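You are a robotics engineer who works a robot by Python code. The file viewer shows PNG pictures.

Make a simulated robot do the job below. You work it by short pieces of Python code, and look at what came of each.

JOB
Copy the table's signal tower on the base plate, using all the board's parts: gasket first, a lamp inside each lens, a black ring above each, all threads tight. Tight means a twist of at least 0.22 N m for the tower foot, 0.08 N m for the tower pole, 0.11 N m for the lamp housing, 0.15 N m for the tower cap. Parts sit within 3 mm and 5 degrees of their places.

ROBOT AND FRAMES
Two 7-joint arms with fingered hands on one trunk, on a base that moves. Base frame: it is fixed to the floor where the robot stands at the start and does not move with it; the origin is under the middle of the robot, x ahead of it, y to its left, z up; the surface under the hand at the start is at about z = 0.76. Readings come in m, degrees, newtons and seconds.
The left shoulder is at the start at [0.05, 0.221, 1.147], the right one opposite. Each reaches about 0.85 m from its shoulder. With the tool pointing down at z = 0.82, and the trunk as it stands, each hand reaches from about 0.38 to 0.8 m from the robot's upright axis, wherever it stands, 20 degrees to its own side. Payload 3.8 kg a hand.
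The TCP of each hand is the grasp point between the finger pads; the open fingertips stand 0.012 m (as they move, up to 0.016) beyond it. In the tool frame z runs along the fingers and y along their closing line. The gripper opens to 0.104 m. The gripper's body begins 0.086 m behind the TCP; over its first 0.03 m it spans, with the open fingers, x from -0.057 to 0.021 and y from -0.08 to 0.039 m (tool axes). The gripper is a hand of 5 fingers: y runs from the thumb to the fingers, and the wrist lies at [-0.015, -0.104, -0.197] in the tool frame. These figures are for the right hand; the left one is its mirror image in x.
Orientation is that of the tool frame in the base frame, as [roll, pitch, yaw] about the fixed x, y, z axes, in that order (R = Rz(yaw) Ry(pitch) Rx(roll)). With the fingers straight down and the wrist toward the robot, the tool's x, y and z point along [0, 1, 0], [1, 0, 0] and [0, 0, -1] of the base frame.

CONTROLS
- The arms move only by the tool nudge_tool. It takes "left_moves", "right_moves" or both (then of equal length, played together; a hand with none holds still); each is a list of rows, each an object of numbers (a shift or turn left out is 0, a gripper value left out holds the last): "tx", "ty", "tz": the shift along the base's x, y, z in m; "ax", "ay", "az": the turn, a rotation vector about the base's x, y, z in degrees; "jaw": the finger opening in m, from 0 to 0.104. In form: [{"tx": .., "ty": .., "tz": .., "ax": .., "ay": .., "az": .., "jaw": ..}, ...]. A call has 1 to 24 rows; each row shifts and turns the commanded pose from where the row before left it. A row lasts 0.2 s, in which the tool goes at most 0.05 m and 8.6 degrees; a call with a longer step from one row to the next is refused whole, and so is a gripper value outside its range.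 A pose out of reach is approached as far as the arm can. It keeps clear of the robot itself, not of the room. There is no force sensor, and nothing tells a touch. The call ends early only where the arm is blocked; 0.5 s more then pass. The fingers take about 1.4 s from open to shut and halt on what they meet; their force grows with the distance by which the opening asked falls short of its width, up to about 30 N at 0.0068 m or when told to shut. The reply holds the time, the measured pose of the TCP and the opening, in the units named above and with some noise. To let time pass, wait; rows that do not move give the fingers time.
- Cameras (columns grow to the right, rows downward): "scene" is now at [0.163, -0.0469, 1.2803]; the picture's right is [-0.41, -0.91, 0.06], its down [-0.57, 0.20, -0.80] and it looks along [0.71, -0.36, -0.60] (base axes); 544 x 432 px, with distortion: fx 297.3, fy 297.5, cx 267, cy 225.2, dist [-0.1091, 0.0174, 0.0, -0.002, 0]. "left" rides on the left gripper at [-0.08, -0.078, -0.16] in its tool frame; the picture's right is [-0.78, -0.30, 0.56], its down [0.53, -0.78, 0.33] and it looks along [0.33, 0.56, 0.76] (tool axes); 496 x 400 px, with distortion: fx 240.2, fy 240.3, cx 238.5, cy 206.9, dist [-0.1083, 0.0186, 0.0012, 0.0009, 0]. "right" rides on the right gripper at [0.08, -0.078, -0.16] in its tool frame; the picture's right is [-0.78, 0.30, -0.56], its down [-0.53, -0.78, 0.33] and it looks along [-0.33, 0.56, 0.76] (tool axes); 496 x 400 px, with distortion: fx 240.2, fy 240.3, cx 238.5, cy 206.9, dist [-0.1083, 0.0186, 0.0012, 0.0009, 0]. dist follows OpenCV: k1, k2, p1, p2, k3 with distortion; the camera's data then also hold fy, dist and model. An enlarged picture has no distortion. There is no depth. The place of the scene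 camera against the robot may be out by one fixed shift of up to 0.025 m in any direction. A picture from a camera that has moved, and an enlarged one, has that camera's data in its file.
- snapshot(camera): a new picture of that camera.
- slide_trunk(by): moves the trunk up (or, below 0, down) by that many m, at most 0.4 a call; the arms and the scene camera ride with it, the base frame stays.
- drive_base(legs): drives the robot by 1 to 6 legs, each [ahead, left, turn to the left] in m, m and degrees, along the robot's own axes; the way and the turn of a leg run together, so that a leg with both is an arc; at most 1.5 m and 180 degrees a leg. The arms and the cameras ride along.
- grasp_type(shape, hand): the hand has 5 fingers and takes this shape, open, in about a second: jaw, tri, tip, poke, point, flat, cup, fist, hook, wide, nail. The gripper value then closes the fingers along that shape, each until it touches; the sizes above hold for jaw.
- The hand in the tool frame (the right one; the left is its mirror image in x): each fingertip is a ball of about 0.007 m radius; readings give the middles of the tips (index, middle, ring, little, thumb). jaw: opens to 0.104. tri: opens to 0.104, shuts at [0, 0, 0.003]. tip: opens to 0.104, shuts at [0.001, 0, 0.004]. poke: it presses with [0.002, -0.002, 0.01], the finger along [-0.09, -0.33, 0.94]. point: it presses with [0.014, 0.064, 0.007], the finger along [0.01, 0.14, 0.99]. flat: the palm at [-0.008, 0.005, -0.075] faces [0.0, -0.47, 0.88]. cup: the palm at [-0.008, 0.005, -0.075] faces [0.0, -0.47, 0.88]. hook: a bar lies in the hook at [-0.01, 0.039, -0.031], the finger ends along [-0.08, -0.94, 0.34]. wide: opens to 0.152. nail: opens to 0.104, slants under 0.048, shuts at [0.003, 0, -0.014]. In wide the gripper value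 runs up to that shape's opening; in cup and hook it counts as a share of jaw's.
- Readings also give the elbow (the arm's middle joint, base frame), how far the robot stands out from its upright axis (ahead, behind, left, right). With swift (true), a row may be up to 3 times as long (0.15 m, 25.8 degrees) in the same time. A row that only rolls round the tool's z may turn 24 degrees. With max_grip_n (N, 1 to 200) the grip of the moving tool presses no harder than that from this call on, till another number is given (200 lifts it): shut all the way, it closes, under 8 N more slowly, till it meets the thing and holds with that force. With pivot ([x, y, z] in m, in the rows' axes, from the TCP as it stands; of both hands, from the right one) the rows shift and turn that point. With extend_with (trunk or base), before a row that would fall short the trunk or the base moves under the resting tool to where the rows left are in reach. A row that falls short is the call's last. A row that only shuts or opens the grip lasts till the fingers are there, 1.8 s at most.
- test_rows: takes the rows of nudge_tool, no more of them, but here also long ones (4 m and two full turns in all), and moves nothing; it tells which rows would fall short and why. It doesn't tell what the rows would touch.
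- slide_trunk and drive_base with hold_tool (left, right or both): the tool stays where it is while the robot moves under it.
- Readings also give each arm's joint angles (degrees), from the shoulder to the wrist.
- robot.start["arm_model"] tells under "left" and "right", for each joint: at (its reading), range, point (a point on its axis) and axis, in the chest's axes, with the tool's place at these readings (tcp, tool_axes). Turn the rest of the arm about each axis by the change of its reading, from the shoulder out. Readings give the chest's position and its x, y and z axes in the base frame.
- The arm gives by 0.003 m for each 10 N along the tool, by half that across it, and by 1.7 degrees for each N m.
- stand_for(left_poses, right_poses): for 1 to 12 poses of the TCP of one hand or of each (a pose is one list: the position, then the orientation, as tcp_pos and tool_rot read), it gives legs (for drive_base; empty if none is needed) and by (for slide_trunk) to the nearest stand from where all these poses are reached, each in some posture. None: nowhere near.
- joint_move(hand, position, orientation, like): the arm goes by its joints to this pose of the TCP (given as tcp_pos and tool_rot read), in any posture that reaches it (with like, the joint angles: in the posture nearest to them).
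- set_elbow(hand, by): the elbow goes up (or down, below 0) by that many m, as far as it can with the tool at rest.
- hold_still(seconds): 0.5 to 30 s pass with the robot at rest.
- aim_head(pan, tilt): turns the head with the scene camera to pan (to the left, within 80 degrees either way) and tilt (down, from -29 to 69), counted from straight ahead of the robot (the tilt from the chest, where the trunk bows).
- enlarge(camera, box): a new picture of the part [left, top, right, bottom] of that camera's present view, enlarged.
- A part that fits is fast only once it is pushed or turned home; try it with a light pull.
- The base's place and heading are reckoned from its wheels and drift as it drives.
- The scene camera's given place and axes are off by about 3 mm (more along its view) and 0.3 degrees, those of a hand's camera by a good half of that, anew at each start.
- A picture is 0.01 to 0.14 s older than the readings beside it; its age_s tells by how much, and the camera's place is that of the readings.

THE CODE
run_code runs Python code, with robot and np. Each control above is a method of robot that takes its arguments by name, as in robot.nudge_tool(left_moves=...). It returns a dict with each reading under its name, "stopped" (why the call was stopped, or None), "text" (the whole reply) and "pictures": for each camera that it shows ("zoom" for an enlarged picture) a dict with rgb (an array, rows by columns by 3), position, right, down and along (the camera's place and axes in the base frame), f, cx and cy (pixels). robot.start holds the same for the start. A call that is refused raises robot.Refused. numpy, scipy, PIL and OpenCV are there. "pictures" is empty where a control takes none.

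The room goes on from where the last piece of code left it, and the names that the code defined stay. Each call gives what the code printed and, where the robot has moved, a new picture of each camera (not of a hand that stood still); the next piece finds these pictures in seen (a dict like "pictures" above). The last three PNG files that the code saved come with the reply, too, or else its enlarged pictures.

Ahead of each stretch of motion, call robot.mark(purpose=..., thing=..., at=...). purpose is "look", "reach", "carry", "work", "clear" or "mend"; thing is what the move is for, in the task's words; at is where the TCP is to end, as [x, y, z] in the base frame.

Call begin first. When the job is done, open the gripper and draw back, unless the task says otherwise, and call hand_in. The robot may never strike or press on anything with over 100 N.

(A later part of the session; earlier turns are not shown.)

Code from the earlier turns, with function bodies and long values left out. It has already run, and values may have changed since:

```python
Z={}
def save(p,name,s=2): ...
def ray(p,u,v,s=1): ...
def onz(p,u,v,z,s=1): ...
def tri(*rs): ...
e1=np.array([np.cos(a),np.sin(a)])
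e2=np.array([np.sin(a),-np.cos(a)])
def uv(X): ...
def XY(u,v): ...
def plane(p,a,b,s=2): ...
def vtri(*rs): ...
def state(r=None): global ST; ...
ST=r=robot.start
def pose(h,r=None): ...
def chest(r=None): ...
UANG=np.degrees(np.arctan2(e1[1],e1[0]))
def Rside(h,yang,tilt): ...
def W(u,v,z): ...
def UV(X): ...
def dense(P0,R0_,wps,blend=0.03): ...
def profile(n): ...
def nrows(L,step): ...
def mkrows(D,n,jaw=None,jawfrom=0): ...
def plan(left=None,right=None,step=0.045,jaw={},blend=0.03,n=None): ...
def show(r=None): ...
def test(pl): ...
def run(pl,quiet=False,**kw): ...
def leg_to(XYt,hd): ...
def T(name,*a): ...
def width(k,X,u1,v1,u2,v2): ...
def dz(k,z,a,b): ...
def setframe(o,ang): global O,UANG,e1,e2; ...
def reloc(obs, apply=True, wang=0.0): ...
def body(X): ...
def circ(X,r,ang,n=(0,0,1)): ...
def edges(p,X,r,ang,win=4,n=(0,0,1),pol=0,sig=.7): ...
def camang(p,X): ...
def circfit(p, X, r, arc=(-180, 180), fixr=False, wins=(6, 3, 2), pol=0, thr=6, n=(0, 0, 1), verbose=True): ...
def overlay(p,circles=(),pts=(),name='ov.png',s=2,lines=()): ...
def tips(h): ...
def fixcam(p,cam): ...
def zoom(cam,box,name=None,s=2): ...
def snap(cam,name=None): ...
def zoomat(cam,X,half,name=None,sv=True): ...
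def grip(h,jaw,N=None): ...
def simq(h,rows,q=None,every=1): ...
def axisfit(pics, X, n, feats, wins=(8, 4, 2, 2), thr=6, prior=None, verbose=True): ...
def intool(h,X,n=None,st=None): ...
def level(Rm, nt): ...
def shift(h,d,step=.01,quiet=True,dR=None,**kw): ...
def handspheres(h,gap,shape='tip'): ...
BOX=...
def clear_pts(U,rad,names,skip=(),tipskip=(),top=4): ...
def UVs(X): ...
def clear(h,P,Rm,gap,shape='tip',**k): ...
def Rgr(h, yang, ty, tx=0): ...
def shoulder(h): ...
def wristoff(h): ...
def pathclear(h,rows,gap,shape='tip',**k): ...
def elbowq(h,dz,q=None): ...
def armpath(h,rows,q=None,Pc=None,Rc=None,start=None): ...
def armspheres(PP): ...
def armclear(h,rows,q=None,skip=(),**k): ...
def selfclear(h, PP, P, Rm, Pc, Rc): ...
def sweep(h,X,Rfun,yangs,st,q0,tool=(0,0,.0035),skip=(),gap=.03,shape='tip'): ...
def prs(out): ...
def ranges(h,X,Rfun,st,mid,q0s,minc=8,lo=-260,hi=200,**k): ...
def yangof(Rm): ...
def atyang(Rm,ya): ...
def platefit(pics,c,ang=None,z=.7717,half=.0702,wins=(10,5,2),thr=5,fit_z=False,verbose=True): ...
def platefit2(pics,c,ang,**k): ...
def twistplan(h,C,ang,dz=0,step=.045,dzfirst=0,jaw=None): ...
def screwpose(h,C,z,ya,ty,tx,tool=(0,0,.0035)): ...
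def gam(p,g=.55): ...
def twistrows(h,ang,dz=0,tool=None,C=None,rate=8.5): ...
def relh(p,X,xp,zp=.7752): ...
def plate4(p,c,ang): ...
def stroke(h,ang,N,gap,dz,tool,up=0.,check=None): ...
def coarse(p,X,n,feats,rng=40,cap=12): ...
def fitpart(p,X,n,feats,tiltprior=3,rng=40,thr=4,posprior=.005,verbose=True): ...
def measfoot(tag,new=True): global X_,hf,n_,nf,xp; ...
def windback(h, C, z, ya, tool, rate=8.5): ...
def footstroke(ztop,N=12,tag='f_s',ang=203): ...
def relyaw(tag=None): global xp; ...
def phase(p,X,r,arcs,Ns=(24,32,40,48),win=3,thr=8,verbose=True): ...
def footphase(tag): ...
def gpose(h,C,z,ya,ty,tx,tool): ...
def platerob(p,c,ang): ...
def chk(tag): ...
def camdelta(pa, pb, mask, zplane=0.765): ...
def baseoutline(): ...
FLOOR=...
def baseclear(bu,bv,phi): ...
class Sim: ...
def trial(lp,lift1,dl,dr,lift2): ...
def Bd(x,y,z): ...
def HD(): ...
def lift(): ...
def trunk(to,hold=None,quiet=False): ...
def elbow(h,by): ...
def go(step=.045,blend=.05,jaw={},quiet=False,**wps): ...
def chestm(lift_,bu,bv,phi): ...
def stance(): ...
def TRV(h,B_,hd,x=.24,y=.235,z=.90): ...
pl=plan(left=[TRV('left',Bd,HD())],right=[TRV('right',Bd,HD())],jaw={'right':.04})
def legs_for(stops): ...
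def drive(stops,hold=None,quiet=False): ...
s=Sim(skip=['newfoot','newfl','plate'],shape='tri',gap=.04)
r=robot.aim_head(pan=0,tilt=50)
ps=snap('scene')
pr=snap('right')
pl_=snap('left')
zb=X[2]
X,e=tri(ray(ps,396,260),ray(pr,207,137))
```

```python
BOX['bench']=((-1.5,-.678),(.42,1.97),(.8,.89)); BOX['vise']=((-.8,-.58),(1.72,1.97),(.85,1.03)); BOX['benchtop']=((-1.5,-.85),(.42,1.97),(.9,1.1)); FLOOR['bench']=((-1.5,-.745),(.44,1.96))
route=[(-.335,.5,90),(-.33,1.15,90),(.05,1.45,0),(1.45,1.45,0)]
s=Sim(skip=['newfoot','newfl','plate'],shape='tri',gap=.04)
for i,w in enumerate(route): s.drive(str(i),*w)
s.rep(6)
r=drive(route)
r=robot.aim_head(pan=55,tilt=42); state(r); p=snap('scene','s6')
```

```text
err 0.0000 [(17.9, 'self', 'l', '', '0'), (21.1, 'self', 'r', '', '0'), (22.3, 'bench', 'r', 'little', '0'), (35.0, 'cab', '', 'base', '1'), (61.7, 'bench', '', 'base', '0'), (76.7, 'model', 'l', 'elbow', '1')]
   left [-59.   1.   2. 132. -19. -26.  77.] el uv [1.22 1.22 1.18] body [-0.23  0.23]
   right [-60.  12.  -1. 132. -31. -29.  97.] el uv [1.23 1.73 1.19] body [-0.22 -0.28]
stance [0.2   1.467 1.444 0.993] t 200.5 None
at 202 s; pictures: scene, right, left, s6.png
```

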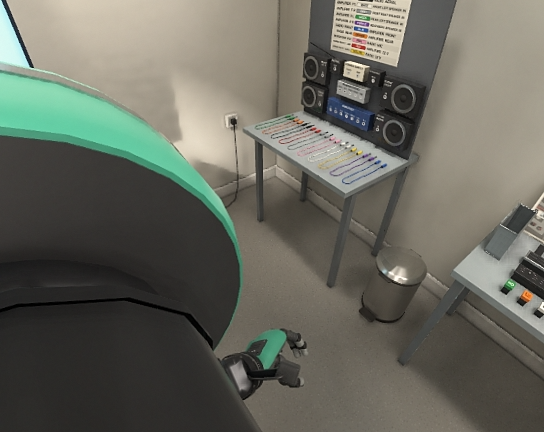

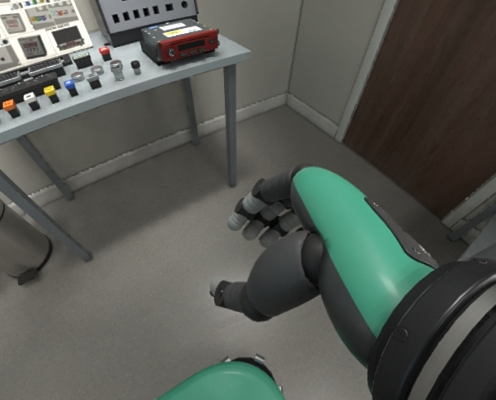

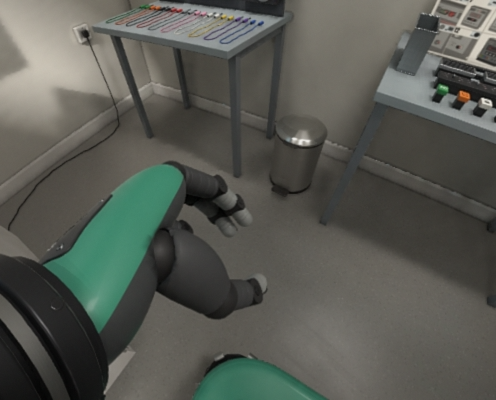

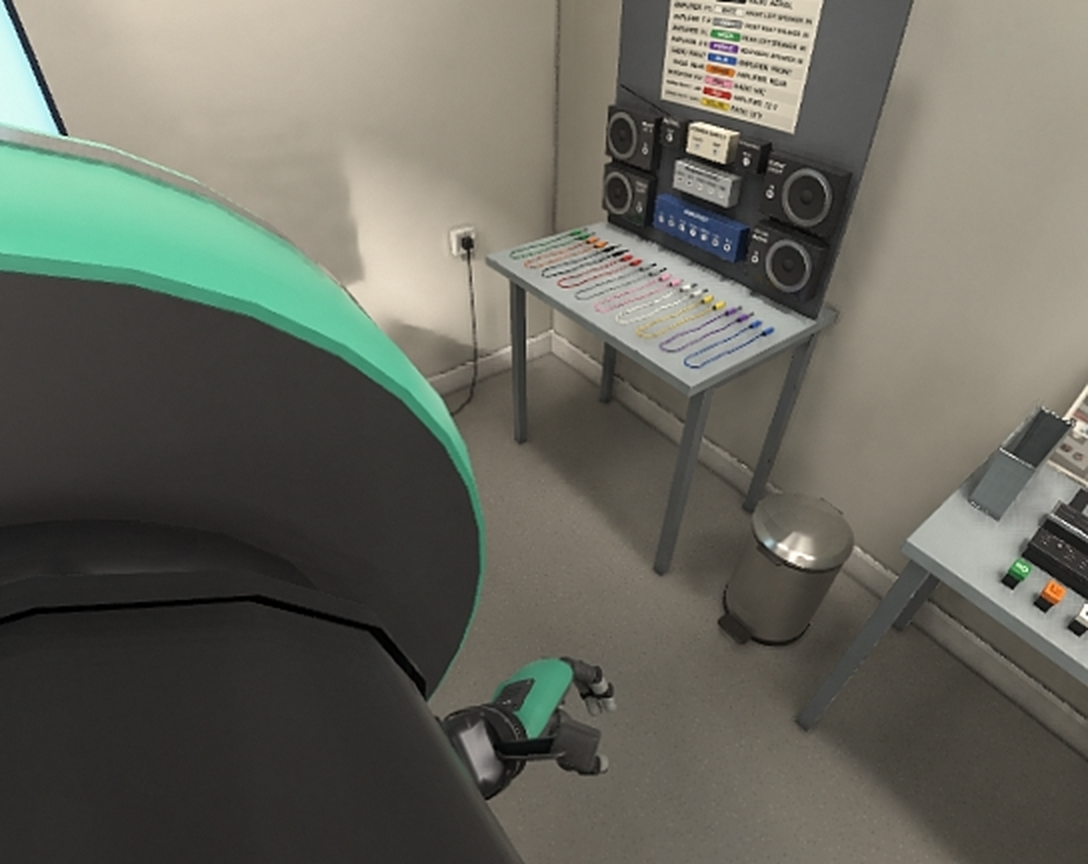

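```python
p=Z['s6']
for nm,q_ in dict(leg1=(520,442),leg2=(661,573),corner=(550,352),other=(803,728),bin=(720,635),cord=(455,413)).items(): print(nm,UV(onz(p,*q_,0,2)))
pl_=snap('left'); print('L legs',UV(onz(pl_,150,138,0,1)),UV(onz(pl_,237,177,0,1)),UV(onz(pl_,323,224,0,1)),'cord',[UV(onz(pl_,*q_,0,1)) for q_ in [(118,128),(40,183),(8,227)]],'wall',UV(onz(pl_,0,207,0,1)))
for z in [.74,.76]: print(z,UV(onz(p,486,258,z,2)),UV(onz(p,692,388,z,2)),UV(onz(p,905,543,z,2)))
```

```text
leg1 [ 2.4632 -0.0292  0.    ]
leg2 [2.4639 0.7139 0.    ]
corner [ 2.9269 -0.4566  0.    ]
other [2.4146 1.2783 0.    ]
bin [2.4469 0.9668 0.    ]
cord [ 2.3548 -0.3246  0.    ]
L legs [ 2.4653 -0.0158  0.    ] [2.4641 0.7209 0.    ] [2.419  1.2833 0.    ] cord [array([ 2.4301, -0.3315,  0.    ]), array([ 1.7694, -0.3684,  0.    ]), array([ 1.462 , -0.2302,  0.    ])] wall [ 1.5053 -0.4342  0.    ]
0.74 [ 2.3742 -0.0495  0.74  ] [2.378  0.7437 0.74  ] [2.3525 1.2423 0.74  ]
0.76 [ 2.3509 -0.0106  0.76  ] [2.3545 0.7607 0.76  ] [2.3297 1.2456 0.76  ]
at 202 s; pictures: none, as the robot has not moved
```

```python
BOX['audio']=((2.35,3),(-.07,.77),(0,1.2)); BOX['audio2']=((2.33,3),(1.22,2.25),(0,1.1)); FLOOR['audio']=((2.42,3),(-.05,.75)); FLOOR['audio2']=((2.39,3),(1.25,2.2)); FLOOR['cord']=((1.4,1.6),(-.5,-.22)); FLOOR['cord2']=((1.6,2.5),(-.5,-.31))
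route=[(1.95,1.05,-90)]
s=Sim(shape='tri',gap=.04)
for i,w in enumerate(route): s.drive(str(i),*w)
s.rep(6)
r=robot.aim_head(pan=35,tilt=40); state(r)
r=drive(route); p=snap('scene','s7')
```

```text
err 0.0000 [(17.9, 'self', 'l', '', '0'), (21.1, 'self', 'r', '', '0'), (62.8, 'audio2', 'r', 'elbow', '0'), (92.8, 'dash', 'l', 'palm', '0'), (105.6, 'audio', 'r', 'middle', '0'), (146.7, 'audio2', '', 'base', '0')]
   left [-59.   1.   2. 132. -19. -26.  77.] el uv [1.72 1.28 1.18] body [-0.23  0.23]
   right [-60.  12.  -1. 132. -31. -29.  97.] el uv [2.23 1.27 1.19] body [-0.22 -0.28]
stance [  0.2     1.962   1.075 -84.607] t 208.4 None
at 208 s; pictures: scene, right, left, s7.png
```

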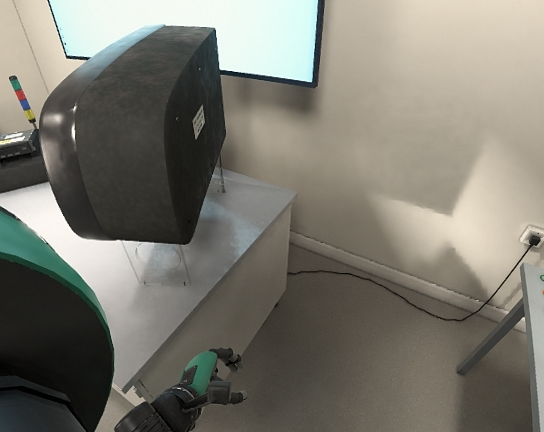

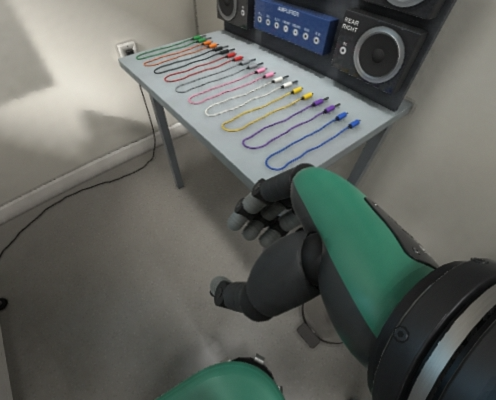

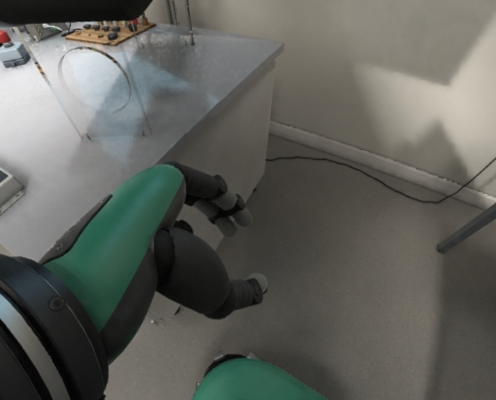

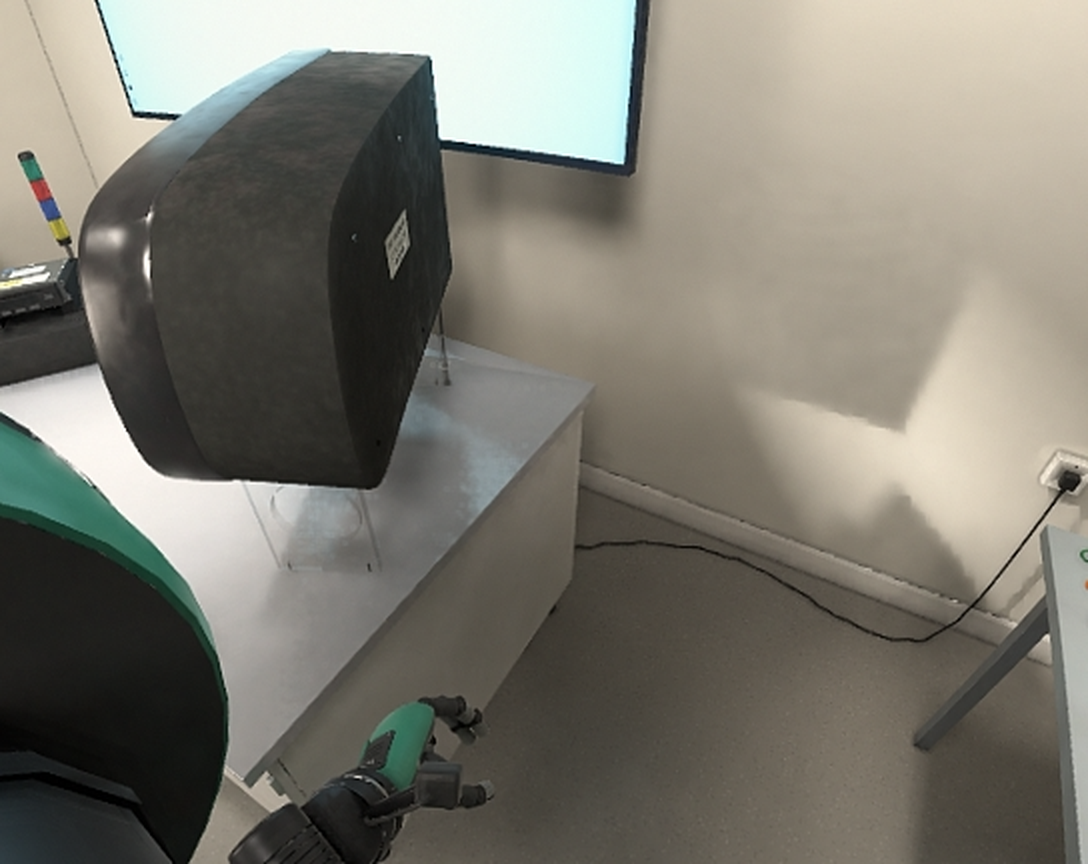

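```python
pl_=snap('left','l7'); p=Z['s7']
print('corners',UV(onz(p,595,384,.76,2)),UV(onz(p,245,778,.76,2)),UV(onz(pl_,284,43,.76,1)),'edge',UV(onz(pl_,160,158,.76,1)))
zoom('left',[20,0,220,100],'l7z')
zoom('scene',[170,10,330,220],'s7z')
```

```text
corners [ 1.489  -0.0005  0.76  ] [1.4927 0.9359 0.76  ] [ 1.497 -0.001  0.76 ] edge [1.4931 0.6611 0.76  ]
at 208 s; pictures: l7.png, l7z.png, s7z.png
```

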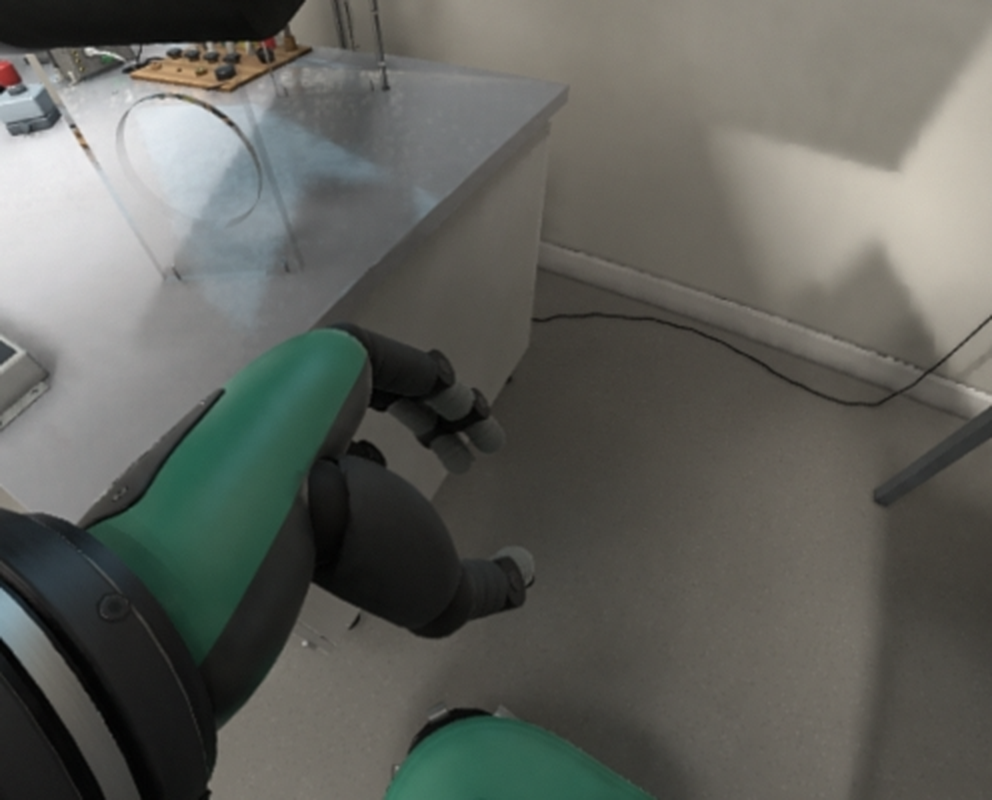

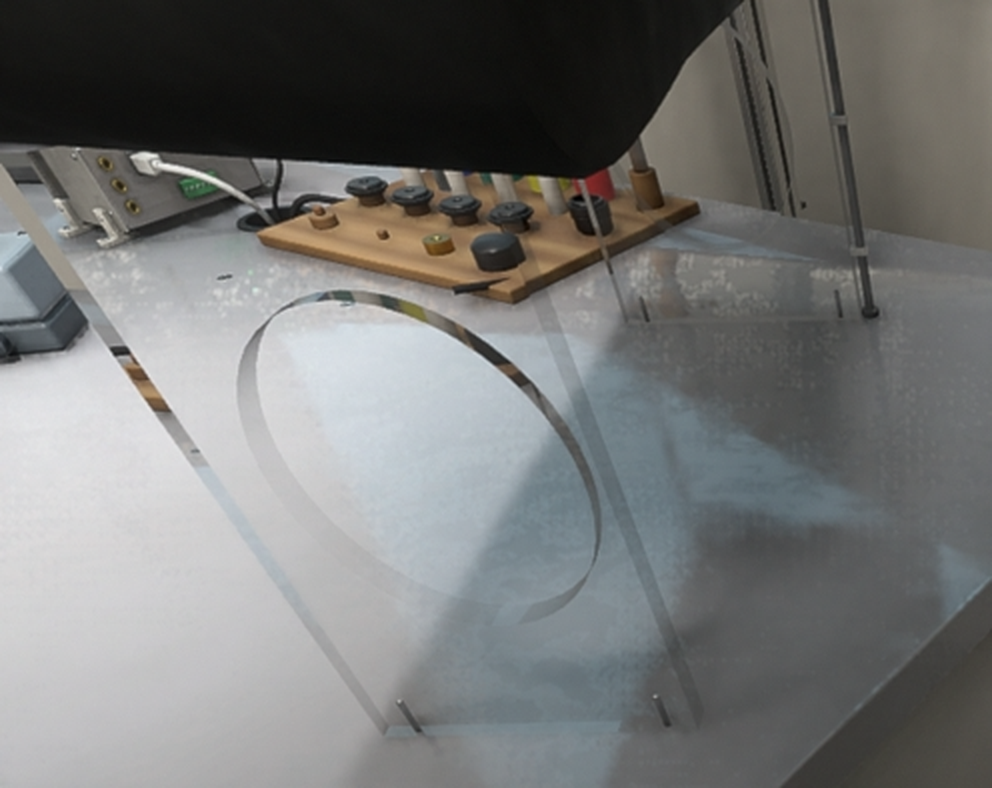

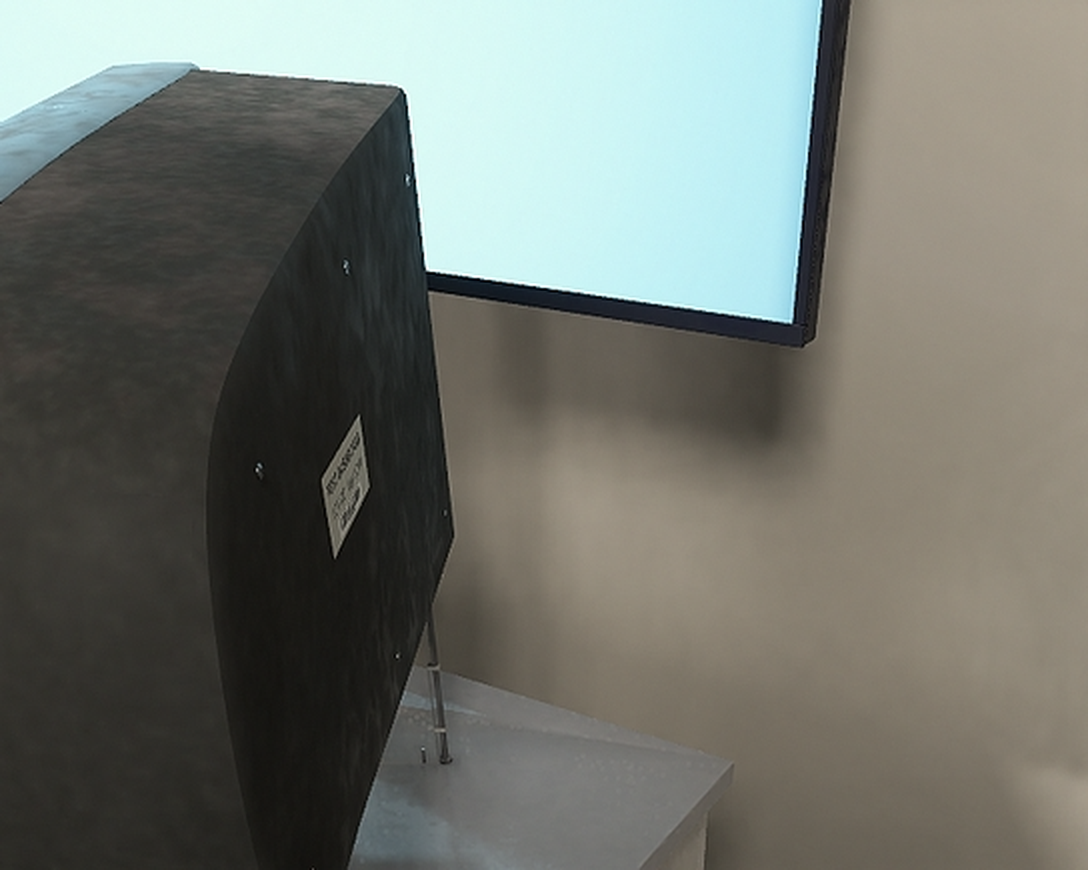

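```python
import inspect, time
snap('scene','s8'); snap('left','l8'); snap('right','r8')
```

```text
at 208 s; pictures: s8.png, l8.png, r8.png
```

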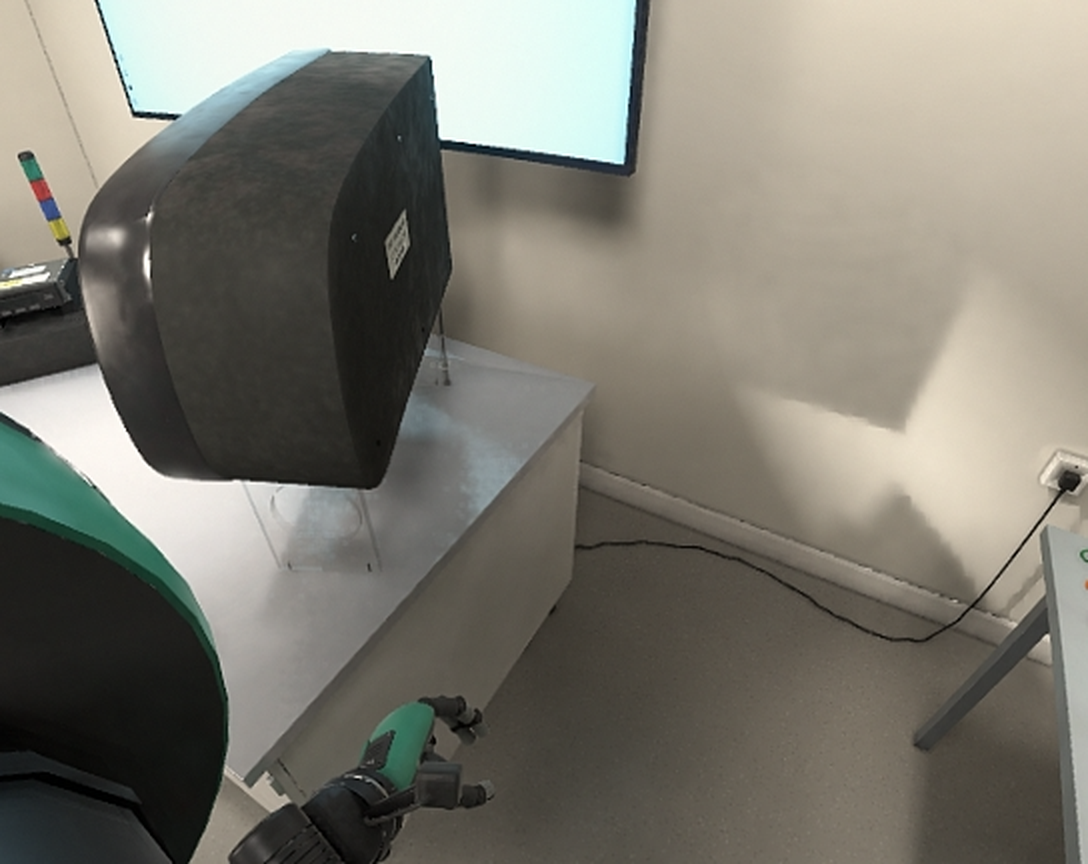

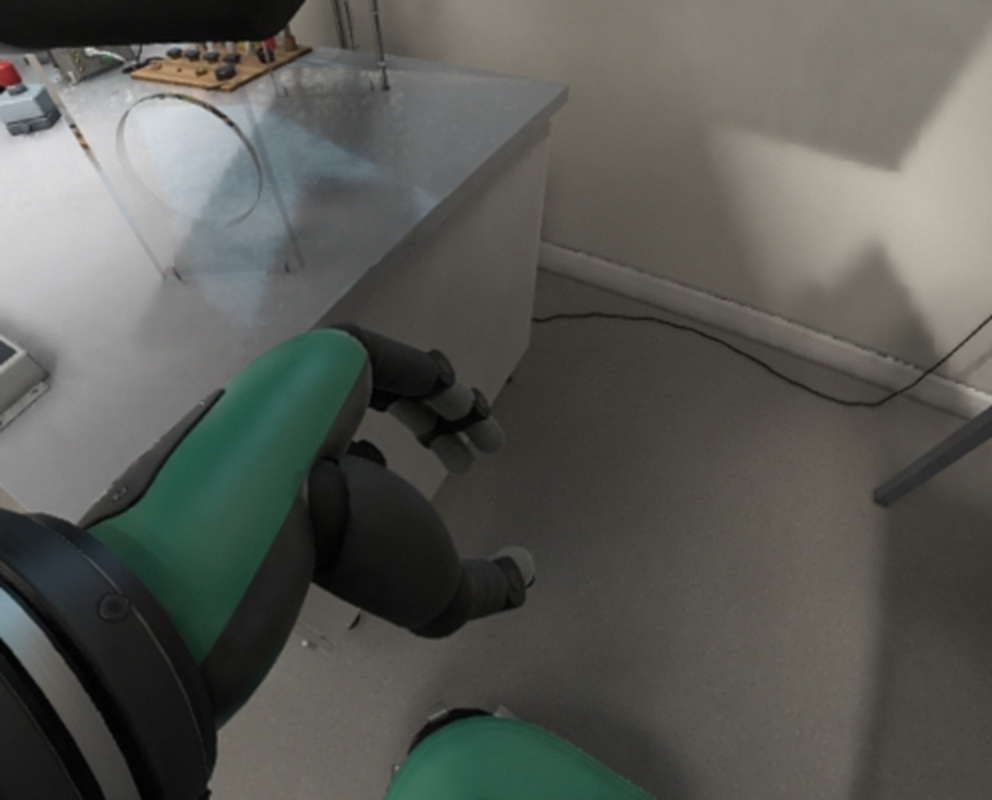

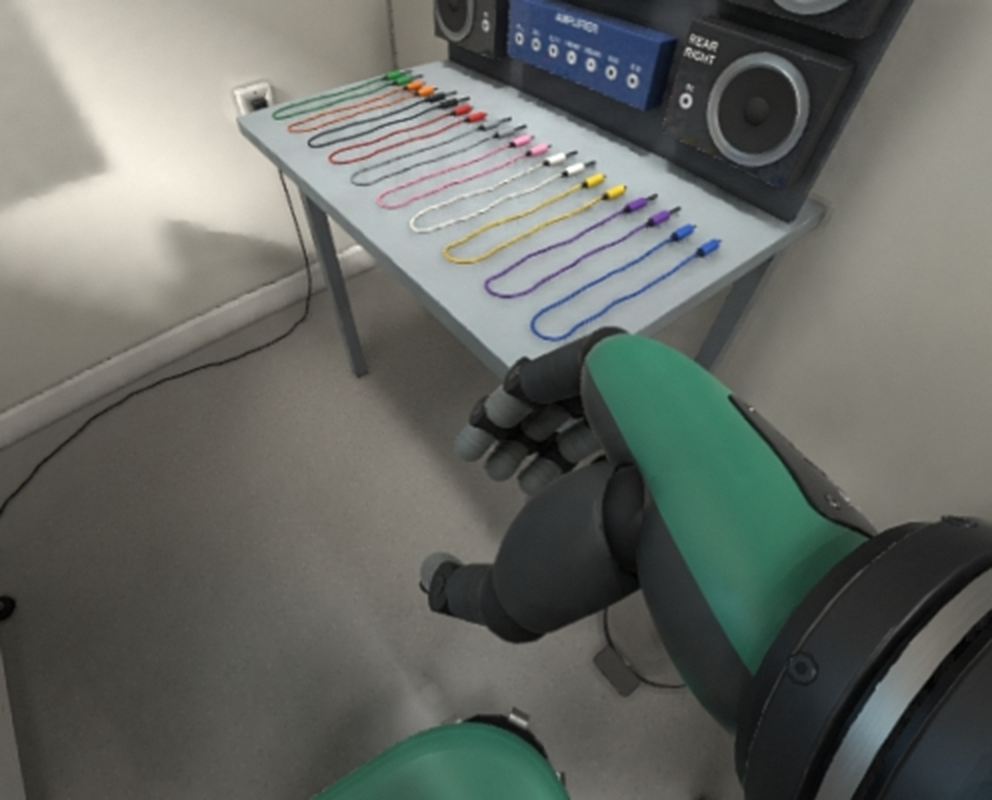

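```python
print(list(Z.keys()))
for k,p in Z.items():
    try: print(k,UV(p['position']).round(2),end='; ')
    except Exception as e: pass
save(gam('s7z',.7),'a.png'); save(gam('l7z',.7),'b.png')
```

```text
['r_board', 'l_board', 's_board', 'r_b1', 'r_b2', 'r_b3', 's_t1', 's_t2', 'l_plate', 'r_plate', 'l_b1', 'l_foot', 's_left', 's_right', 'l_base', 'r_far', 's_far', 'l1_near', 'l1_lens', 'l1_far', 'r_corner', 'l2_board', 'r_base', 's_base', 's2', 's_plate2', 's3', 's4', 'l_hand', 'l3_g', 'l3_b', 's_gap', 'l3_t', 't1', 't2', 'g_a', 'g_b', 'g_c', 'g_d', 'g_e', 'g_f', 'g_g', 'c1', 'c4', 'c3', 'g_h', 'g_i', 'g_j', 'g_k', 'f_a', 'f_far', 'f_full', 'f_b', 'f_c', 'f_d', 'f_e', 'f_f', 'f_g', 'f_gp', 'f_h', 'f_i', 'f_j', 'f_k', 'f_kp', 'f_l', 'f_lp', 'f_m', 'f_mp', 'me', 'f_n', 'f_np', 'f_o', 'f_op', 'f_p', 'f_pp', 'f_q', 'f_qp', 'f_r', 'f_s', 'f_sp', 'f_sz', 'f_t', 'f_tp', 'f_tz', 'tmp', 'k0', 'k1', 'k2', 'k3', 'k4', 'k5', 'k6', 'f_u', 'f_up', 'f_v', 'k7', 'r_aisle', 'r_bench', 'l_bench', 's5', 's6', 's7', 'l7', 'l7z', 's7z', 's8', 'l8', 'r8']
r_board [0.2  0.45 1.25]; l_board [0.06 0.25 1.22]; s_board [-0.13  0.36  1.28]; r_b1 [0.2  0.45 1.25]; r_b2 [0.2  0.45 1.25]; r_b3 [0.2  0.45 1.25]; s_t1 [-0.13  0.36  1.28]; s_t2 [-0.13  0.36  1.28]; l_plate [0.06 0.25 1.22]; r_plate [0.2  0.45 1.25]; l_b1 [0.06 0.25 1.22]; l_foot [0.06 0.25 1.22]; s_left [-0.19  0.29  1.26]; s_right [-0.16  0.44  1.28]; l_base [0.06 0.25 1.22]; r_far [0.2  0.45 1.25]; s_far [-0.16  0.44  1.28]; l1_near [0.31 0.2  1.11]; l1_lens [0.31 0.2  1.11]; l1_far [0.31 0.2  1.11]; r_corner [-0.17  0.71  1.25]; l2_board [0.32 0.21 1.11]; r_base [-0.17  0.71  1.25]; s_base [-0.07  0.31  0.96]; s2 [-0.07  0.31  0.96]; s_plate2 [-0.07  0.31  0.96]; s3 [-0.02  0.35  1.01]; s4 [-0.11  0.37  0.92]; l_hand [0.32 0.21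 1.11]; l3_g [0.6  0.27 1.02]; l3_b [0.6  0.27 1.02]; s_gap [-0.07  0.39  0.91]; l3_t [0.6  0.27 1.02]; t1 [0.6  0.27 1.02]; t2 [0.6  0.27 1.02]; g_a [0.6  0.27 1.02]; g_b [0.62 0.27 0.98]; g_c [0.62 0.27 0.96]; g_d [0.61 0.28 0.98]; g_e [0.61 0.28 0.98]; g_f [0.21 0.12 0.99]; g_g [0.21 0.12 0.99]; c1 [0.21 0.12 0.99]; c4 [0.21 0.12 0.99]; c3 [0.21 0.12 0.99]; g_h [0.2  0.13 0.97]; g_i [0.2  0.13 0.97]; g_j [0.2  0.12 0.97]; g_k [0.2  0.12 0.96]; f_a [0.64 0.26 0.97]; f_far [0.64 0.26 0.97]; f_full [0.64 0.26 0.97]; f_b [0.64 0.26 0.95]; f_c [0.64 0.26 0.95]; f_d [0.64 0.27 0.97]; f_e [0.18 0.09 0.99]; f_f [0.18 0.09 0.99]; f_g [0.18 0.09 0.97]; f_gp [0.18 0.09 0.97]; f_h [0.18 0.09 0.97]; f_i [0.18 0.09 0.97]; f_j [0.18 0.09 0.97]; f_k [0.17 0.09 0.96]; f_kp [0.17 0.09 0.96]; f_l [0.18 0.09 0.96]; f_lp [0.18 0.09 0.96]; f_m [0.31 0.09 0.96]; f_mp [0.31 0.09 0.96]; me [0.31 0.09 0.96]; f_n [0.31 0.25 0.98]; f_np [0.31 0.25 0.98]; f_o [0.32 0.25 0.98]; f_op [0.32 0.25 0.98]; f_p [0.21 0.1  0.98]; f_pp [0.21 0.1  0.98]; f_q [0.21 0.1  0.98]; f_qp [0.21 0.1  0.98]; f_r [0.21 0.1  0.98]; f_s [0.21 0.1  0.98]; f_sp [0.21 0.1  0.98]; f_sz [0.21 0.1  0.98]; f_t [0.21 0.1  0.98]; f_tp [0.21 0.1  0.98]; f_tz [0.21 0.1  0.98]; tmp [0.23 0.08 0.96]; k0 [0.14 0.21 0.96]; k1 [0.14 0.16 0.96]; k2 [0.14 0.15 0.96]; k3 [0.17 0.11 0.96]; k4 [0.18 0.1  0.96]; k5 [0.22 0.08 0.96]; k6 [0.23 0.08 0.96]; f_u [0.2  0.1  0.98]; f_up [0.2  0.1  0.98]; f_v [0.14 0.21 0.97]; k7 [0.23 0.08 0.96]; r_aisle [-0.13  0.73  1.02]; r_bench [-0.13  0.73  1.02]; l_bench [0.23 0.08 0.96]; s5 [-0.24  0.34  1.47]; s6 [1.53 1.36 1.46]; s7 [1.91 0.99 1.47]; l7 [1.79 0.89 1.08]; l7z [1.79 0.89 1.08]; s7z [1.91 0.99 1.47]; s8 [1.91 0.99 1.47]; l8 [1.79 0.89 1.08]; r8 [2.17 0.93 1.08]; def chestm(lift_,bu,bv,phi):
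    xs,ys=zip(*sorted(TRK+([] if max(t[0] for t in TRK)>.1 else [(.231,0)]))); p=np.radians(np.interp(lift_,xs,ys)); hd=UANG-phi; Rz=Rot.from_euler('z',hd,degrees=True).as_matrix()
    return W(bu,bv,0)+Rz@np.array([-.0304+.289*np.sin(p),0,1.1516-.289*np.cos(np.radians(8.1))+lift_+.289*np.cos(p)]),Rz@Rot.from_euler('y',p).as_matrix()

at 208 s; pictures: a.png, b.png
```

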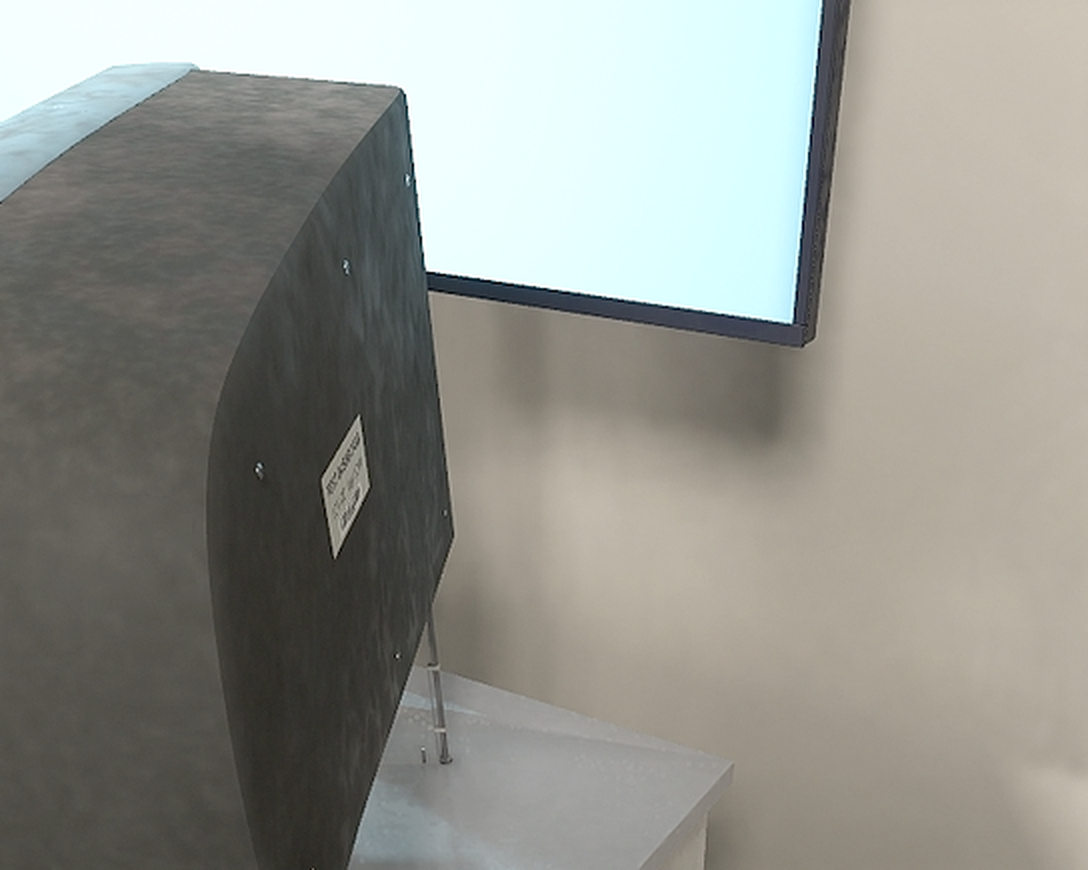

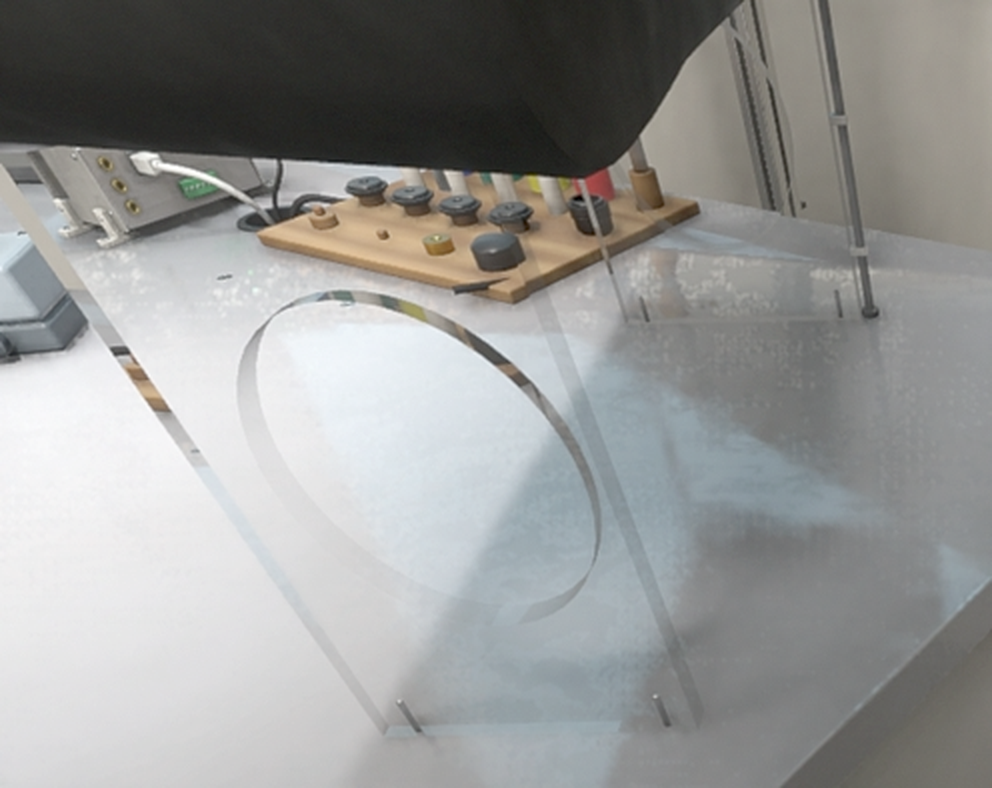

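```python
pl=Z['l7z']; ps=Z['s7z']
for n,c,z in [('Lfront',(627,322),.76),('Lrear',(869,315),.76),('Rfront',(386,735),.76),('Rrear',(699,727),.76),('bcorner',(514,295),.772),('cap',(497,245),.794),('brass',(437,241),.781),('gped',(319,210),.784),('sock',(644,173),.803),('bcorn wall',(699,203),.772)]:
    print(n,UV(onz(pl,*c,z,2)))
print('Lrear s',UV(onz(ps,446,762,.76,2)),'corner',UV(onz(ps,733,763,.76,2)))
X,r=tri(ray(pl,869,315,2),ray(ps,446,762,2)); print(UV(X),r)
A=onz(pl,869,315,.76,2); B=onz(pl,699,727,.76,2); d=(B-A); d/=np.linalg.norm(d); nrm=np.cross(d,[0,0,1]); print('dir uv',d[:2]@e1,d[:2]@e2)
def onplane(p,c,P0,n):
    o,dd=ray(p,*c,2); return o+dd*((P0-o)@n)/(dd@n)
for off in [0,.01,.02,.03,.04]:
    P0=A+nrm*off*np.sign(nrm[:2]@e1)
    print(off,[UV(onplane(ps,c,P0,nrm)).round(3).tolist() for c in [(454,535),(404,90)]],UV(onplane(Z['s8'],(384,484),P0,nrm)).round(3),UV(onplane(pl,(612,165),P0,nrm)).round(3))
X,r=tri(ray(pl,600,172,2),ray(Z['s8'],378,487,2)); print(UV(X),r)
save(gam('f_far',.7),'a.png'); save(gam('s6',.7),'b.png'); save(gam('s5',.7),'c.png')
```

```text
Lfront [1.0458 0.2443 0.76  ]
Lrear [1.2135 0.1487 0.76  ]
Rfront [1.2935 0.6917 0.76  ]
Rrear [1.4307 0.6155 0.76  ]
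bcorner [0.9534 0.2673 0.772 ]
cap [0.9221 0.2413 0.794 ]
brass [0.8277 0.2268 0.781 ]
gped [0.6774 0.2235 0.784 ]
sock [0.9334 0.0756 0.803 ]
bcorn wall [0.9443 0.0296 0.772 ]
Lrear s [1.2158 0.1577 0.76  ] corner [1.4926 0.0007 0.76  ]
[1.2238 0.1647 0.7666] [1.7, 1.7]
dir uv 0.4218557039378409 0.9066629831724183
0 [[1.161, 0.037, 0.965], [1.174, 0.064, 1.365]] [1.399 0.548 0.87 ] [1.388 0.523 0.954]
0.01 [[1.188, 0.071, 0.984], [1.2, 0.097, 1.368]] [1.417 0.563 0.891] [1.407 0.541 0.96 ]
0.02 [[1.215, 0.105, 1.002], [1.227, 0.13, 1.372]] [1.436 0.579 0.913] [1.426 0.558 0.966]
0.03 [[1.242, 0.139, 1.02], [1.253, 0.163, 1.376]] [1.454 0.595 0.935] [1.445 0.576 0.972]
0.04 [[1.269, 0.173, 1.038], [1.28, 0.197, 1.38]] [1.473 0.611 0.956] [1.464 0.593 0.978]
[1.5029 0.6402 0.9904] [5.0, 5.0]
at 208 s; pictures: a.png, b.png, c.png
```

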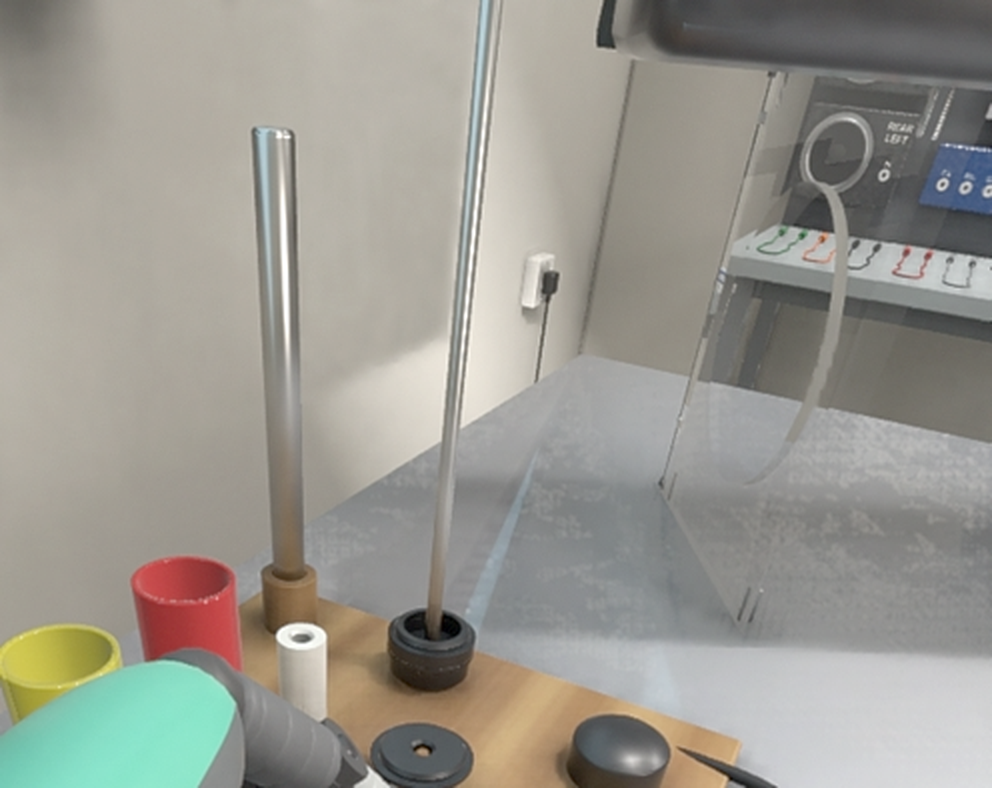

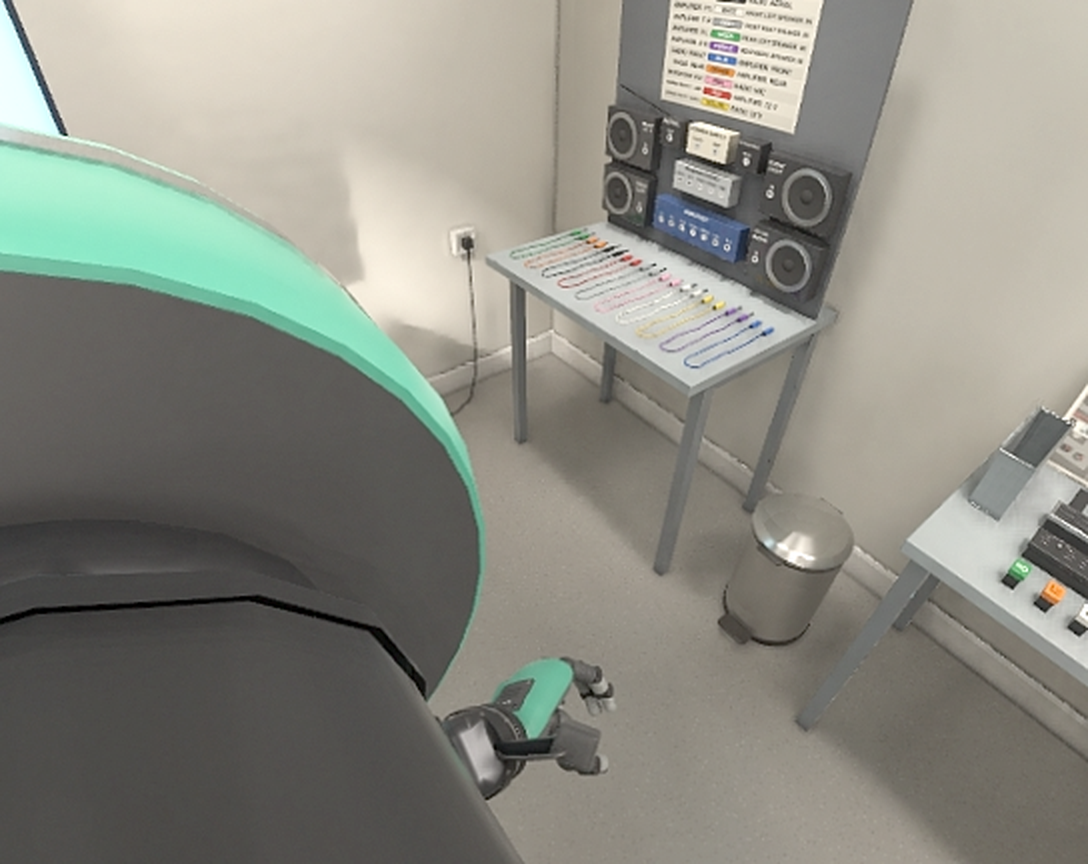

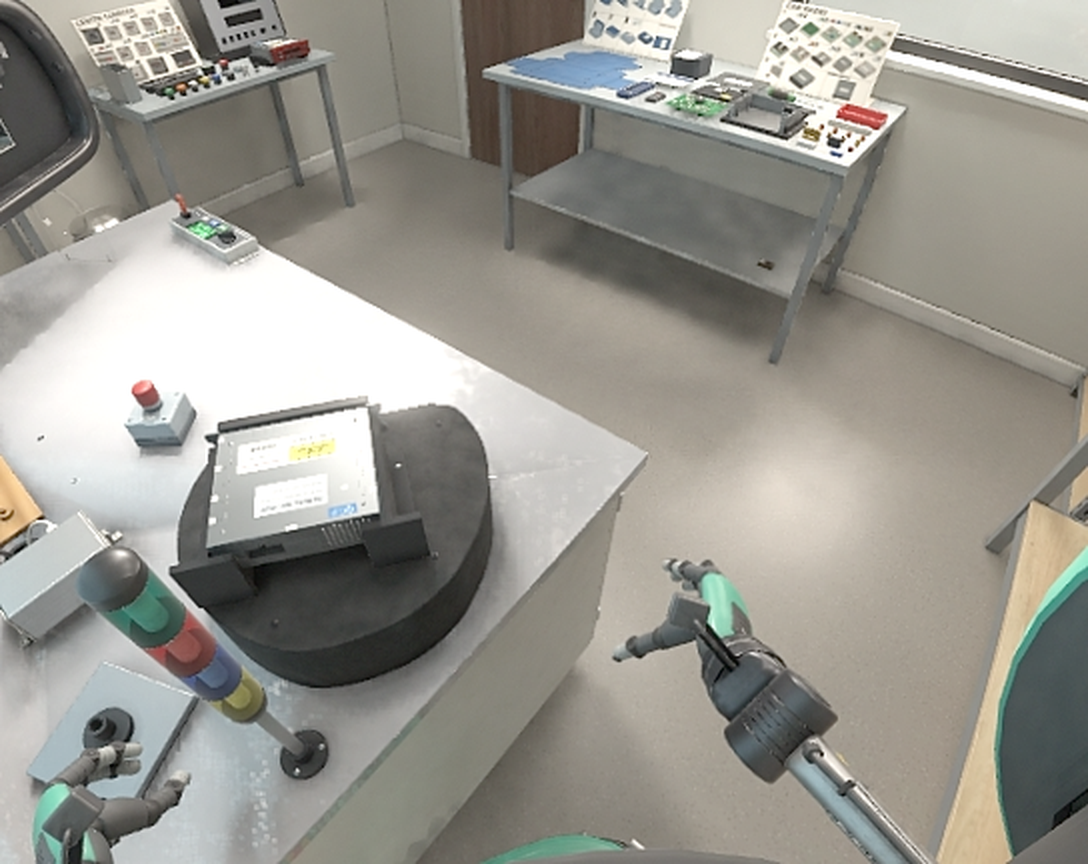

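```python
for c in [(597,44),(612,48),(600,5)]:
    X,r=tri(ray(Z['f_far'],*c,2),ray(ps,454,535,2)); print(c,UV(X),r)
print(UV(onz(Z['f_far'],660,484,.76,2)),UV(onz(Z['f_far'],740,625,.76,2)))
save(gam('l1_far',.7),'a.png'); save(gam('f_full',.7),'b.png'); save(gam('l_board',.7),'c.png')
```

```text
(597, 44) [1.1876 0.0708 0.9789] [4.1, 4.1]
(612, 48) [1.1919 0.0768 0.9799] [6.0, 6.0]
(600, 5) [1.1891 0.0715 0.9869] [2.8, 2.8]
[1.2266 0.1543 0.76  ] [1.0631 0.244  0.76  ]
at 208 s; pictures: a.png, b.png, c.png
```

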